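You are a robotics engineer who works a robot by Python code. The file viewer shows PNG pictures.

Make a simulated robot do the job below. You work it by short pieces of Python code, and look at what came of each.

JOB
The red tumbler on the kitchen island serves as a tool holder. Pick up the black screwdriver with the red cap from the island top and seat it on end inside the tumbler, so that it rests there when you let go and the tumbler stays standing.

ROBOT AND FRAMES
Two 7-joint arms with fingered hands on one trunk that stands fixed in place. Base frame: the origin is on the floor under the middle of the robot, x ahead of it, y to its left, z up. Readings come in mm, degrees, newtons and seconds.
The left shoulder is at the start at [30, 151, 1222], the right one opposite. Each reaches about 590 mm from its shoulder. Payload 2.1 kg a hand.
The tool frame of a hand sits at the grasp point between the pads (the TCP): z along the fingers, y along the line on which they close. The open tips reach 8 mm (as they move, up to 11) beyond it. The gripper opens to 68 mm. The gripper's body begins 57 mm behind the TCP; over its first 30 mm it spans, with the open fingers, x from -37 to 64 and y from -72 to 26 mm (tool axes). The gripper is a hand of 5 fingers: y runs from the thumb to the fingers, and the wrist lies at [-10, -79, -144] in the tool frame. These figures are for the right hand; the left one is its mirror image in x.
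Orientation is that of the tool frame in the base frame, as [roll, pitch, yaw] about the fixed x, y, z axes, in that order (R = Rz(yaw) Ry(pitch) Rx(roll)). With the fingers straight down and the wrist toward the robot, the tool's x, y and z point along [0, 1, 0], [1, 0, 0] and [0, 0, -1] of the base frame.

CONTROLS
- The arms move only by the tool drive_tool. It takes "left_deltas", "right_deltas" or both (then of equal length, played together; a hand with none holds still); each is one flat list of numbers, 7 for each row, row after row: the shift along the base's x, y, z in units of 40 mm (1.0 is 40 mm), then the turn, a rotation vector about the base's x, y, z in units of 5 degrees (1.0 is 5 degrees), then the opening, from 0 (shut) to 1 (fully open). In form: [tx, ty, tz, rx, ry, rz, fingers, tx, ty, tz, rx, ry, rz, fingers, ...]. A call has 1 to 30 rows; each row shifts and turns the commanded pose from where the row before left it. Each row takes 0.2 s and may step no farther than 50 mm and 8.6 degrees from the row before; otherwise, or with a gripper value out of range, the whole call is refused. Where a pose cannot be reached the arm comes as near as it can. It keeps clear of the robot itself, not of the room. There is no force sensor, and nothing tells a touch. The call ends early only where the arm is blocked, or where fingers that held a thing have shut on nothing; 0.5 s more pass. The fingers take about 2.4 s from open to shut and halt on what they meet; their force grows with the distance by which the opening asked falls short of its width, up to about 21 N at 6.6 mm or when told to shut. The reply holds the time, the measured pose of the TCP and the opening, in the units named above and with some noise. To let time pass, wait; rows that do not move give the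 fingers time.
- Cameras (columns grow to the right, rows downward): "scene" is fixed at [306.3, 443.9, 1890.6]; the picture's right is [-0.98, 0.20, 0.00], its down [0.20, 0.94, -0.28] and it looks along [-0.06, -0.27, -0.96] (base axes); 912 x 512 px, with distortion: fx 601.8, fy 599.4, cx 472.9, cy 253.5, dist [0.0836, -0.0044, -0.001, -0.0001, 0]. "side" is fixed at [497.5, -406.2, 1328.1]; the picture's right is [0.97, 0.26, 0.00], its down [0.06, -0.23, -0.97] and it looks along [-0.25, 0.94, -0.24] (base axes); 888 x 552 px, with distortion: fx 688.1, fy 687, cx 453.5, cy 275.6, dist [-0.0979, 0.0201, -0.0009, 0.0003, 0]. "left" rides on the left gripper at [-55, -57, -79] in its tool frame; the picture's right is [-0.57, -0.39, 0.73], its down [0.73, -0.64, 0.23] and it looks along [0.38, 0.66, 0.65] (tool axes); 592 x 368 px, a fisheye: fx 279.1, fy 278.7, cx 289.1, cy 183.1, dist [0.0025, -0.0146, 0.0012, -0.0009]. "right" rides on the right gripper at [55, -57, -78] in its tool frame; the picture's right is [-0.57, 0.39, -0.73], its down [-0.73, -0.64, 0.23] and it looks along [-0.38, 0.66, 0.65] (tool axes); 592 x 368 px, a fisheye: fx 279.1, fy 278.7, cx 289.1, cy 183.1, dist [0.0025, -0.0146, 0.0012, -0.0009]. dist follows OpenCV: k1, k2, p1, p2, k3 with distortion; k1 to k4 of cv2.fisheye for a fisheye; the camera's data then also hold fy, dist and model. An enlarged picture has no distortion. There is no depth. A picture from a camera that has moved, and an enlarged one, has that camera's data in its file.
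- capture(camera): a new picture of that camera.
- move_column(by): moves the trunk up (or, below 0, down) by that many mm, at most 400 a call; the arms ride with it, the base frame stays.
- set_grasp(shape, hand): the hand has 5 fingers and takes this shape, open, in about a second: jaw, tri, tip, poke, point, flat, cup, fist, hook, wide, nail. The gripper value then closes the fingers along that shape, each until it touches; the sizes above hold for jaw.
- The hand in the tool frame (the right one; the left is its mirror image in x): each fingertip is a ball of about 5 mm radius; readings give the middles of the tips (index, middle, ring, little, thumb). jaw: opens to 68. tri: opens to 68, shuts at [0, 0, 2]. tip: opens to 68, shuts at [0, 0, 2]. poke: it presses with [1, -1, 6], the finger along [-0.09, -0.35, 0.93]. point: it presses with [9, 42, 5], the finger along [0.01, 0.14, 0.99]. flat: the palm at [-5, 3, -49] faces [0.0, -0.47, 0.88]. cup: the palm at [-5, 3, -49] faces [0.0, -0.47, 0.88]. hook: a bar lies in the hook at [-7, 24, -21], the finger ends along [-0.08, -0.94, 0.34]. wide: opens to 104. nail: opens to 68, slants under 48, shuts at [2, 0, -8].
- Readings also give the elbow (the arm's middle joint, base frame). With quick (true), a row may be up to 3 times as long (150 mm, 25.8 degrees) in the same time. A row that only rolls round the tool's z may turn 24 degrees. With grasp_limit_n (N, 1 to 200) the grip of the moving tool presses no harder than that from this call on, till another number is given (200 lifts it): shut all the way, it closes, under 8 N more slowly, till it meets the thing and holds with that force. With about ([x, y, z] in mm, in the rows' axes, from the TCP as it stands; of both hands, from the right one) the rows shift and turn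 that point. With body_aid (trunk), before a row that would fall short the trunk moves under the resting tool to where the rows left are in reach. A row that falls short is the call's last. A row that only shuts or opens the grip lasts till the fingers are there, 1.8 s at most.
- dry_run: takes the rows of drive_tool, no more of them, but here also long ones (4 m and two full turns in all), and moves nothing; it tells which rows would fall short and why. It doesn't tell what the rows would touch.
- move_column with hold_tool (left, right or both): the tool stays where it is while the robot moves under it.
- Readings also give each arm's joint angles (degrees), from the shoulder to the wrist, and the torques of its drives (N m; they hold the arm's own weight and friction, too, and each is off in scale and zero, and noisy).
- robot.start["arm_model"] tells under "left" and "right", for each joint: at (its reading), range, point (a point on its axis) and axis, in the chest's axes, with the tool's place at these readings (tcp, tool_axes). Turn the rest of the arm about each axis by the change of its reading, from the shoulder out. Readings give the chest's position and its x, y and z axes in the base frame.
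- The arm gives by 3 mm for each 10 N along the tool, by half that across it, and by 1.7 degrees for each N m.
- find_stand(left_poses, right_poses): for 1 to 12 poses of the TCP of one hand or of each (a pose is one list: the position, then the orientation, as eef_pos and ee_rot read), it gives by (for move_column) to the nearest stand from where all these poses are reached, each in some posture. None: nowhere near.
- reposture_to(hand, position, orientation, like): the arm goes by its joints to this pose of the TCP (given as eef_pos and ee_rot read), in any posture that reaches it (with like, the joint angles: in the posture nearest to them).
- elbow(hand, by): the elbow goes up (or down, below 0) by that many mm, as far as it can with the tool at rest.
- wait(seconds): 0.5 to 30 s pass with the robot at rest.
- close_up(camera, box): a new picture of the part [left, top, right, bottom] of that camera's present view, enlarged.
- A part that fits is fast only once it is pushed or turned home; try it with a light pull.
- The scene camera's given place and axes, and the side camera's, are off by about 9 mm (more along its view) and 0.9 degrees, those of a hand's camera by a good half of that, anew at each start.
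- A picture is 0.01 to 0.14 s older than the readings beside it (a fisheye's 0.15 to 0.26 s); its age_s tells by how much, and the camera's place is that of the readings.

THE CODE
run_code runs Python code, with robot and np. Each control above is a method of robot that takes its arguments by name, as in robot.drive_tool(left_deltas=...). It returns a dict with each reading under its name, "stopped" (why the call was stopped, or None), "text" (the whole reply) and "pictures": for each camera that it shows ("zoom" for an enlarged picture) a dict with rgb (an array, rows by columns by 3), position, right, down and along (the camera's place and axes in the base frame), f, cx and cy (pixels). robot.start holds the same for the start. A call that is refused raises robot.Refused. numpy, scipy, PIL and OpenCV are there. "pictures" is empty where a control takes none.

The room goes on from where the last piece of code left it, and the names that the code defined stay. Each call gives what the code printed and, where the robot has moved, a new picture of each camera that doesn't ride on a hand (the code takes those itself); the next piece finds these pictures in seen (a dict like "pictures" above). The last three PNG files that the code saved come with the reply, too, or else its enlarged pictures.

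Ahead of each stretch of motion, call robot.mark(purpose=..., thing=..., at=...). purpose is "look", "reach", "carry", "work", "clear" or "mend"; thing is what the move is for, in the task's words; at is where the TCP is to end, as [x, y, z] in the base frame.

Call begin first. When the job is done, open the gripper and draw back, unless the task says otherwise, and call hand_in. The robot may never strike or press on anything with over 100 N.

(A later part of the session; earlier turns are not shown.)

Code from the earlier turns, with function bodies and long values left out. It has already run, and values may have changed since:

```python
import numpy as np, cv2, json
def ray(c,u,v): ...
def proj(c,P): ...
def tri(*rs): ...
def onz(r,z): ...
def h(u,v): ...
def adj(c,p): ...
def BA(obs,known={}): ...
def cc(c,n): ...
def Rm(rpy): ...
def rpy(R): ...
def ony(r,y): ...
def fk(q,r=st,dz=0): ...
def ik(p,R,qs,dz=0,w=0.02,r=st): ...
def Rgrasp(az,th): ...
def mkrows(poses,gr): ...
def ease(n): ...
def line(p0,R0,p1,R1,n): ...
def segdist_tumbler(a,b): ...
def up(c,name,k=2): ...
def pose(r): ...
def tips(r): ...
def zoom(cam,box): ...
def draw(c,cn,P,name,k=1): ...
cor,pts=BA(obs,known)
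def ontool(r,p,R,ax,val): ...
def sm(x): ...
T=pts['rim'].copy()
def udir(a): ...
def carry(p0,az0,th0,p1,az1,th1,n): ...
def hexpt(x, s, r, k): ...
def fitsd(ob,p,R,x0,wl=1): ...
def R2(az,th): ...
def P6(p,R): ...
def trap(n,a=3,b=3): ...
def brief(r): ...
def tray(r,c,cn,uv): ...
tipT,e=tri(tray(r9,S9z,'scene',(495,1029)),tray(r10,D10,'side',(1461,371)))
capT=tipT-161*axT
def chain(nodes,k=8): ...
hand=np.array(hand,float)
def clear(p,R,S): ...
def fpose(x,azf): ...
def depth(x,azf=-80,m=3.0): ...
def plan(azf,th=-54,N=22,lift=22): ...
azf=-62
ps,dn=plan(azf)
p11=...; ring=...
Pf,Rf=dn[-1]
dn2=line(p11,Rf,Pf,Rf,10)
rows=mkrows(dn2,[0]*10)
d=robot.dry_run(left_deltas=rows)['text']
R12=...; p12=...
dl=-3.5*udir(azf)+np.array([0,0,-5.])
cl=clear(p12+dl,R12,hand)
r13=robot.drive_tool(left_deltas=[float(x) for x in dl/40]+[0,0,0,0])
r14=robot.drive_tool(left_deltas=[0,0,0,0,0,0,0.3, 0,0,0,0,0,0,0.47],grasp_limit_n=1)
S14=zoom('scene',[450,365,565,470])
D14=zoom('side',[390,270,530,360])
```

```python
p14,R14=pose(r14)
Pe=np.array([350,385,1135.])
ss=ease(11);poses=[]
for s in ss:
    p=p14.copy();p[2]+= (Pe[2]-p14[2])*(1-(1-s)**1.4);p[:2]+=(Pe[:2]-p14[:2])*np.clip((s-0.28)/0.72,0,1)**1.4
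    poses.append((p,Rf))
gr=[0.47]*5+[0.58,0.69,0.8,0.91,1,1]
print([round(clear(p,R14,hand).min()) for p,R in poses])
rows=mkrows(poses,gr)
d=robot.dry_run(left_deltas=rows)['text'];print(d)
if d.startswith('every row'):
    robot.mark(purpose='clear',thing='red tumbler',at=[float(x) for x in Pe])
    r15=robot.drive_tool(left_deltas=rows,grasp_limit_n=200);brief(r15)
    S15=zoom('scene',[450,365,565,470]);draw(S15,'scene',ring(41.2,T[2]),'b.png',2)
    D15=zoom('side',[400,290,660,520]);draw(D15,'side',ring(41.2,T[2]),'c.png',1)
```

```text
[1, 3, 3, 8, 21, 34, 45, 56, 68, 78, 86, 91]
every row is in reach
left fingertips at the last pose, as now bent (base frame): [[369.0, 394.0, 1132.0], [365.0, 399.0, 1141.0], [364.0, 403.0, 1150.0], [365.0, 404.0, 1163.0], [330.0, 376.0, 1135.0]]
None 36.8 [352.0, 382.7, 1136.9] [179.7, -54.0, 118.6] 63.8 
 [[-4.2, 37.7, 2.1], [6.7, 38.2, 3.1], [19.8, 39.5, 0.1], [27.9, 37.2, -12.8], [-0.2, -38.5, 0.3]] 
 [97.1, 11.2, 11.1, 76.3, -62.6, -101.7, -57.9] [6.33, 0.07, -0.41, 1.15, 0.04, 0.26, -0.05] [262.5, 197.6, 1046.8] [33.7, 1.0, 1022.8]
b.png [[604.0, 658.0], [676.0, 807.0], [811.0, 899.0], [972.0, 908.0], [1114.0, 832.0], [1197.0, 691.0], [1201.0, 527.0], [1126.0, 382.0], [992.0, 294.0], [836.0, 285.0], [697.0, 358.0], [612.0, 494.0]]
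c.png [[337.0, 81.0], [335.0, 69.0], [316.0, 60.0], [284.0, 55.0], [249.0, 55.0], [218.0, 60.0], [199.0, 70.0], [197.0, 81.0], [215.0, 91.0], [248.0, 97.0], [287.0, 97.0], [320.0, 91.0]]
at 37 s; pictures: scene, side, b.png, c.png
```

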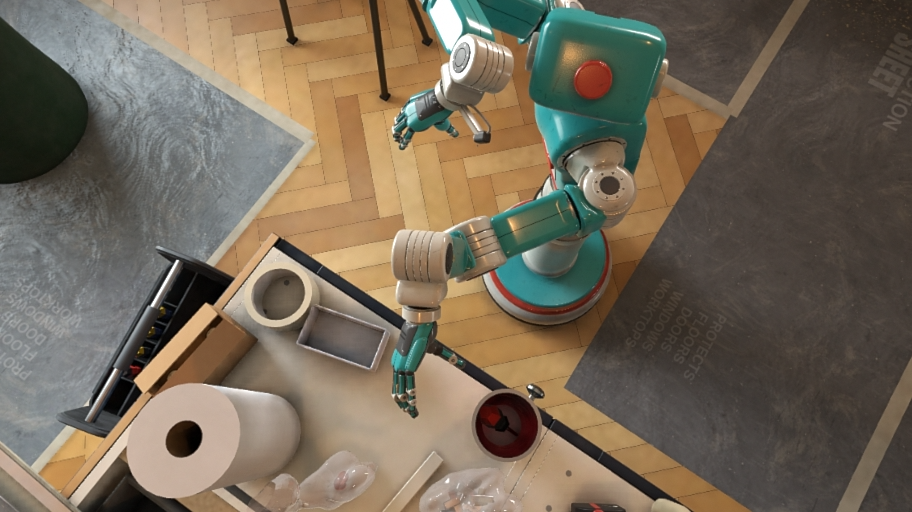

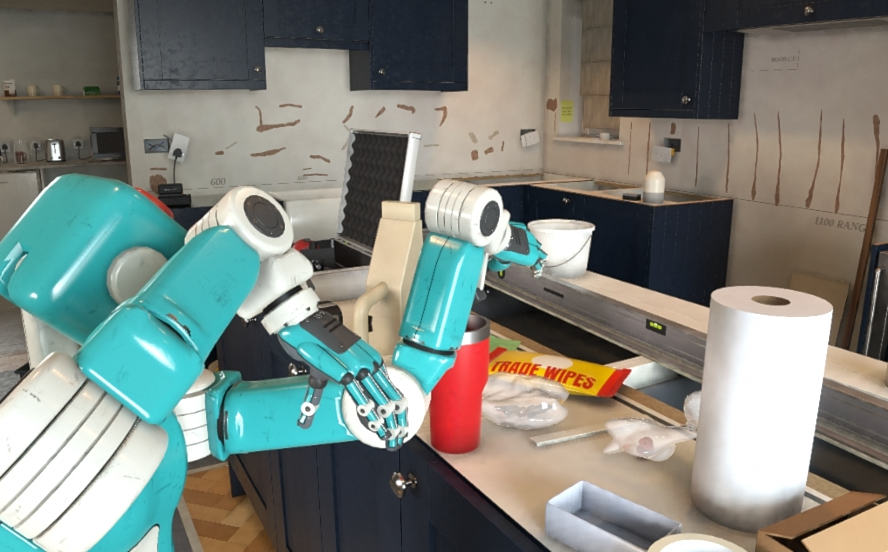

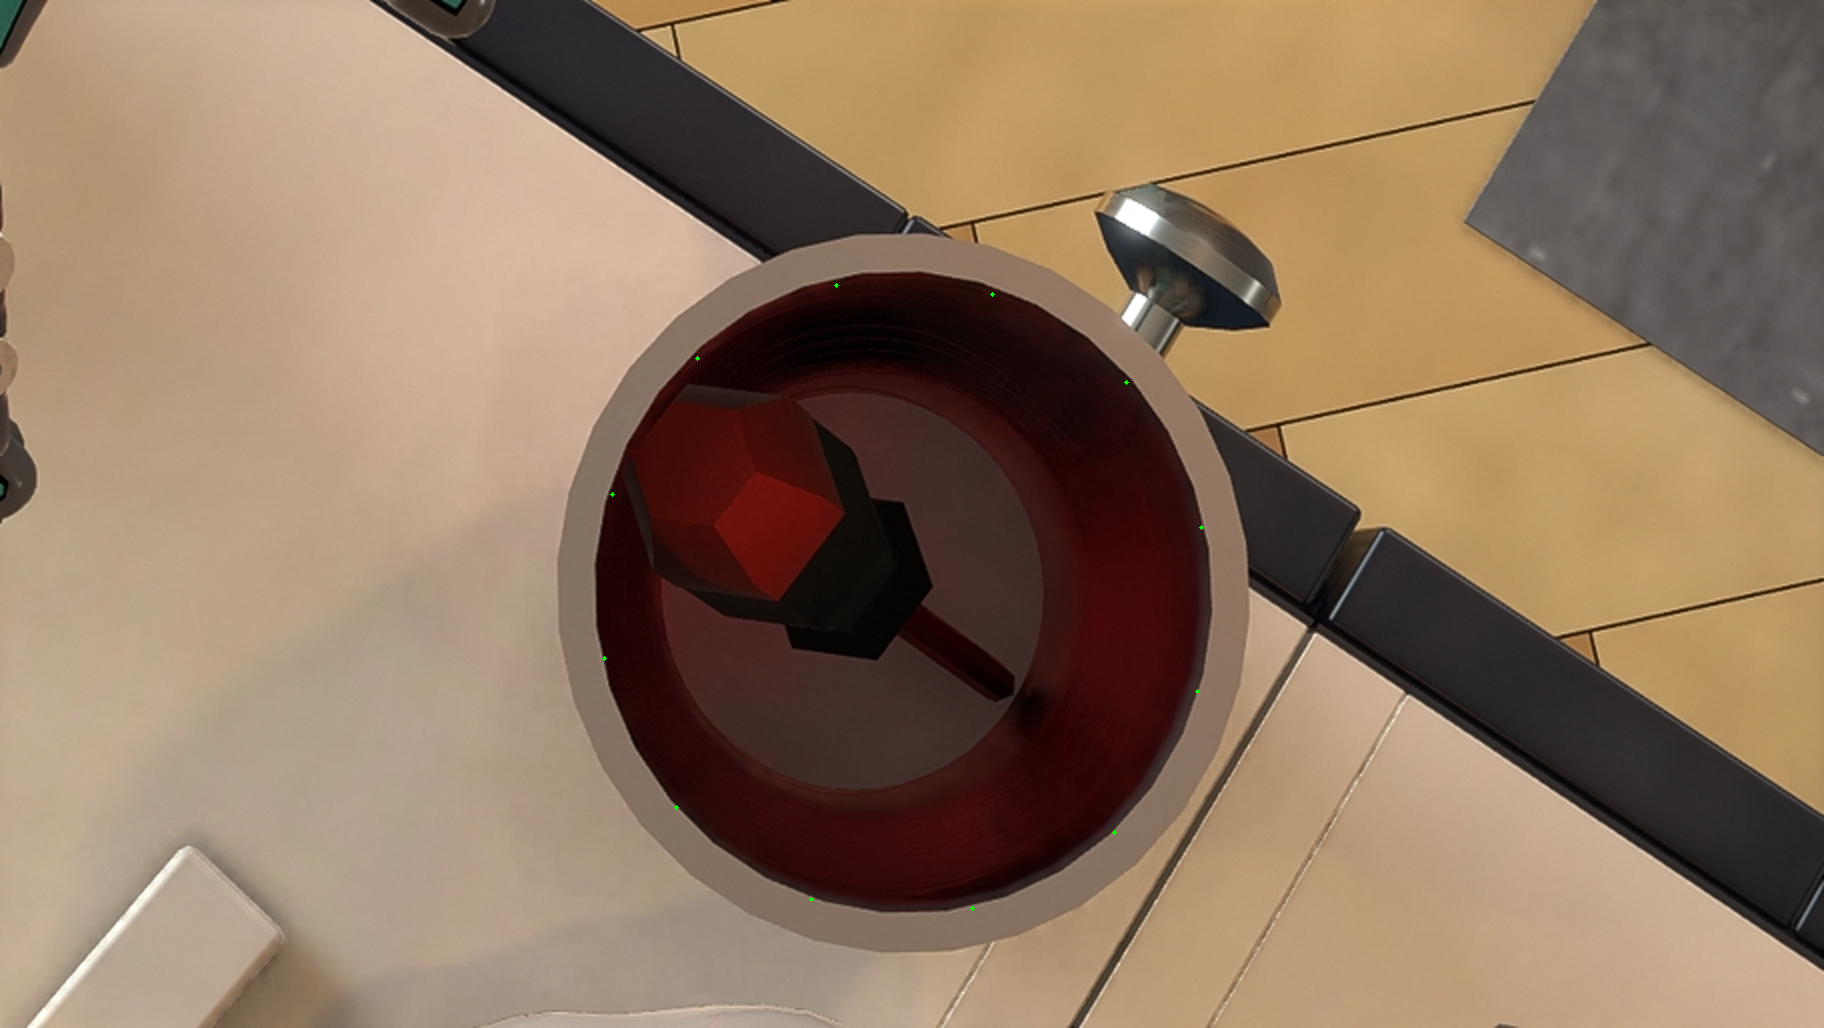

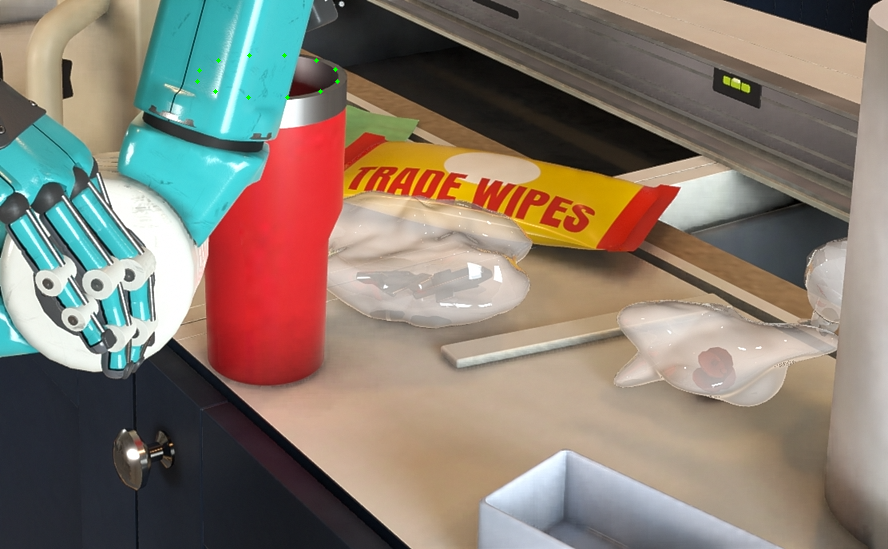

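```python
Sc=cc(S15,'scene')
t=onz(ray(Sc,*h(1012,695)),876)
o,d=ray(Sc,*h(696,463))
c=min((onz((o,d),z) for z in np.arange(980,1050,0.5)),key=lambda p:abs(np.linalg.norm(p-t)-161))
print('tip',t,'cap',c,'lean',np.degrees(np.arccos((c-t)[2]/np.linalg.norm(c-t))))
print('rim shift',onz(ray(Sc,*h(903,592)),T[2])-T)
print('stick shift',onz(ray(Sc,*h(189,847)),874.5)-pts['stick1'])
```

```text
tip [251.1 468.4 876. ] cap [ 296.   425.3 1024.5] lean 22.73934520635676
rim shift [-0. -0.  0.]
stick shift [-4.6  6.6 -0.1]
at 37 s; pictures: none, as the robot has not moved
```

Request:
hand_in()

```text
Handed in.
```

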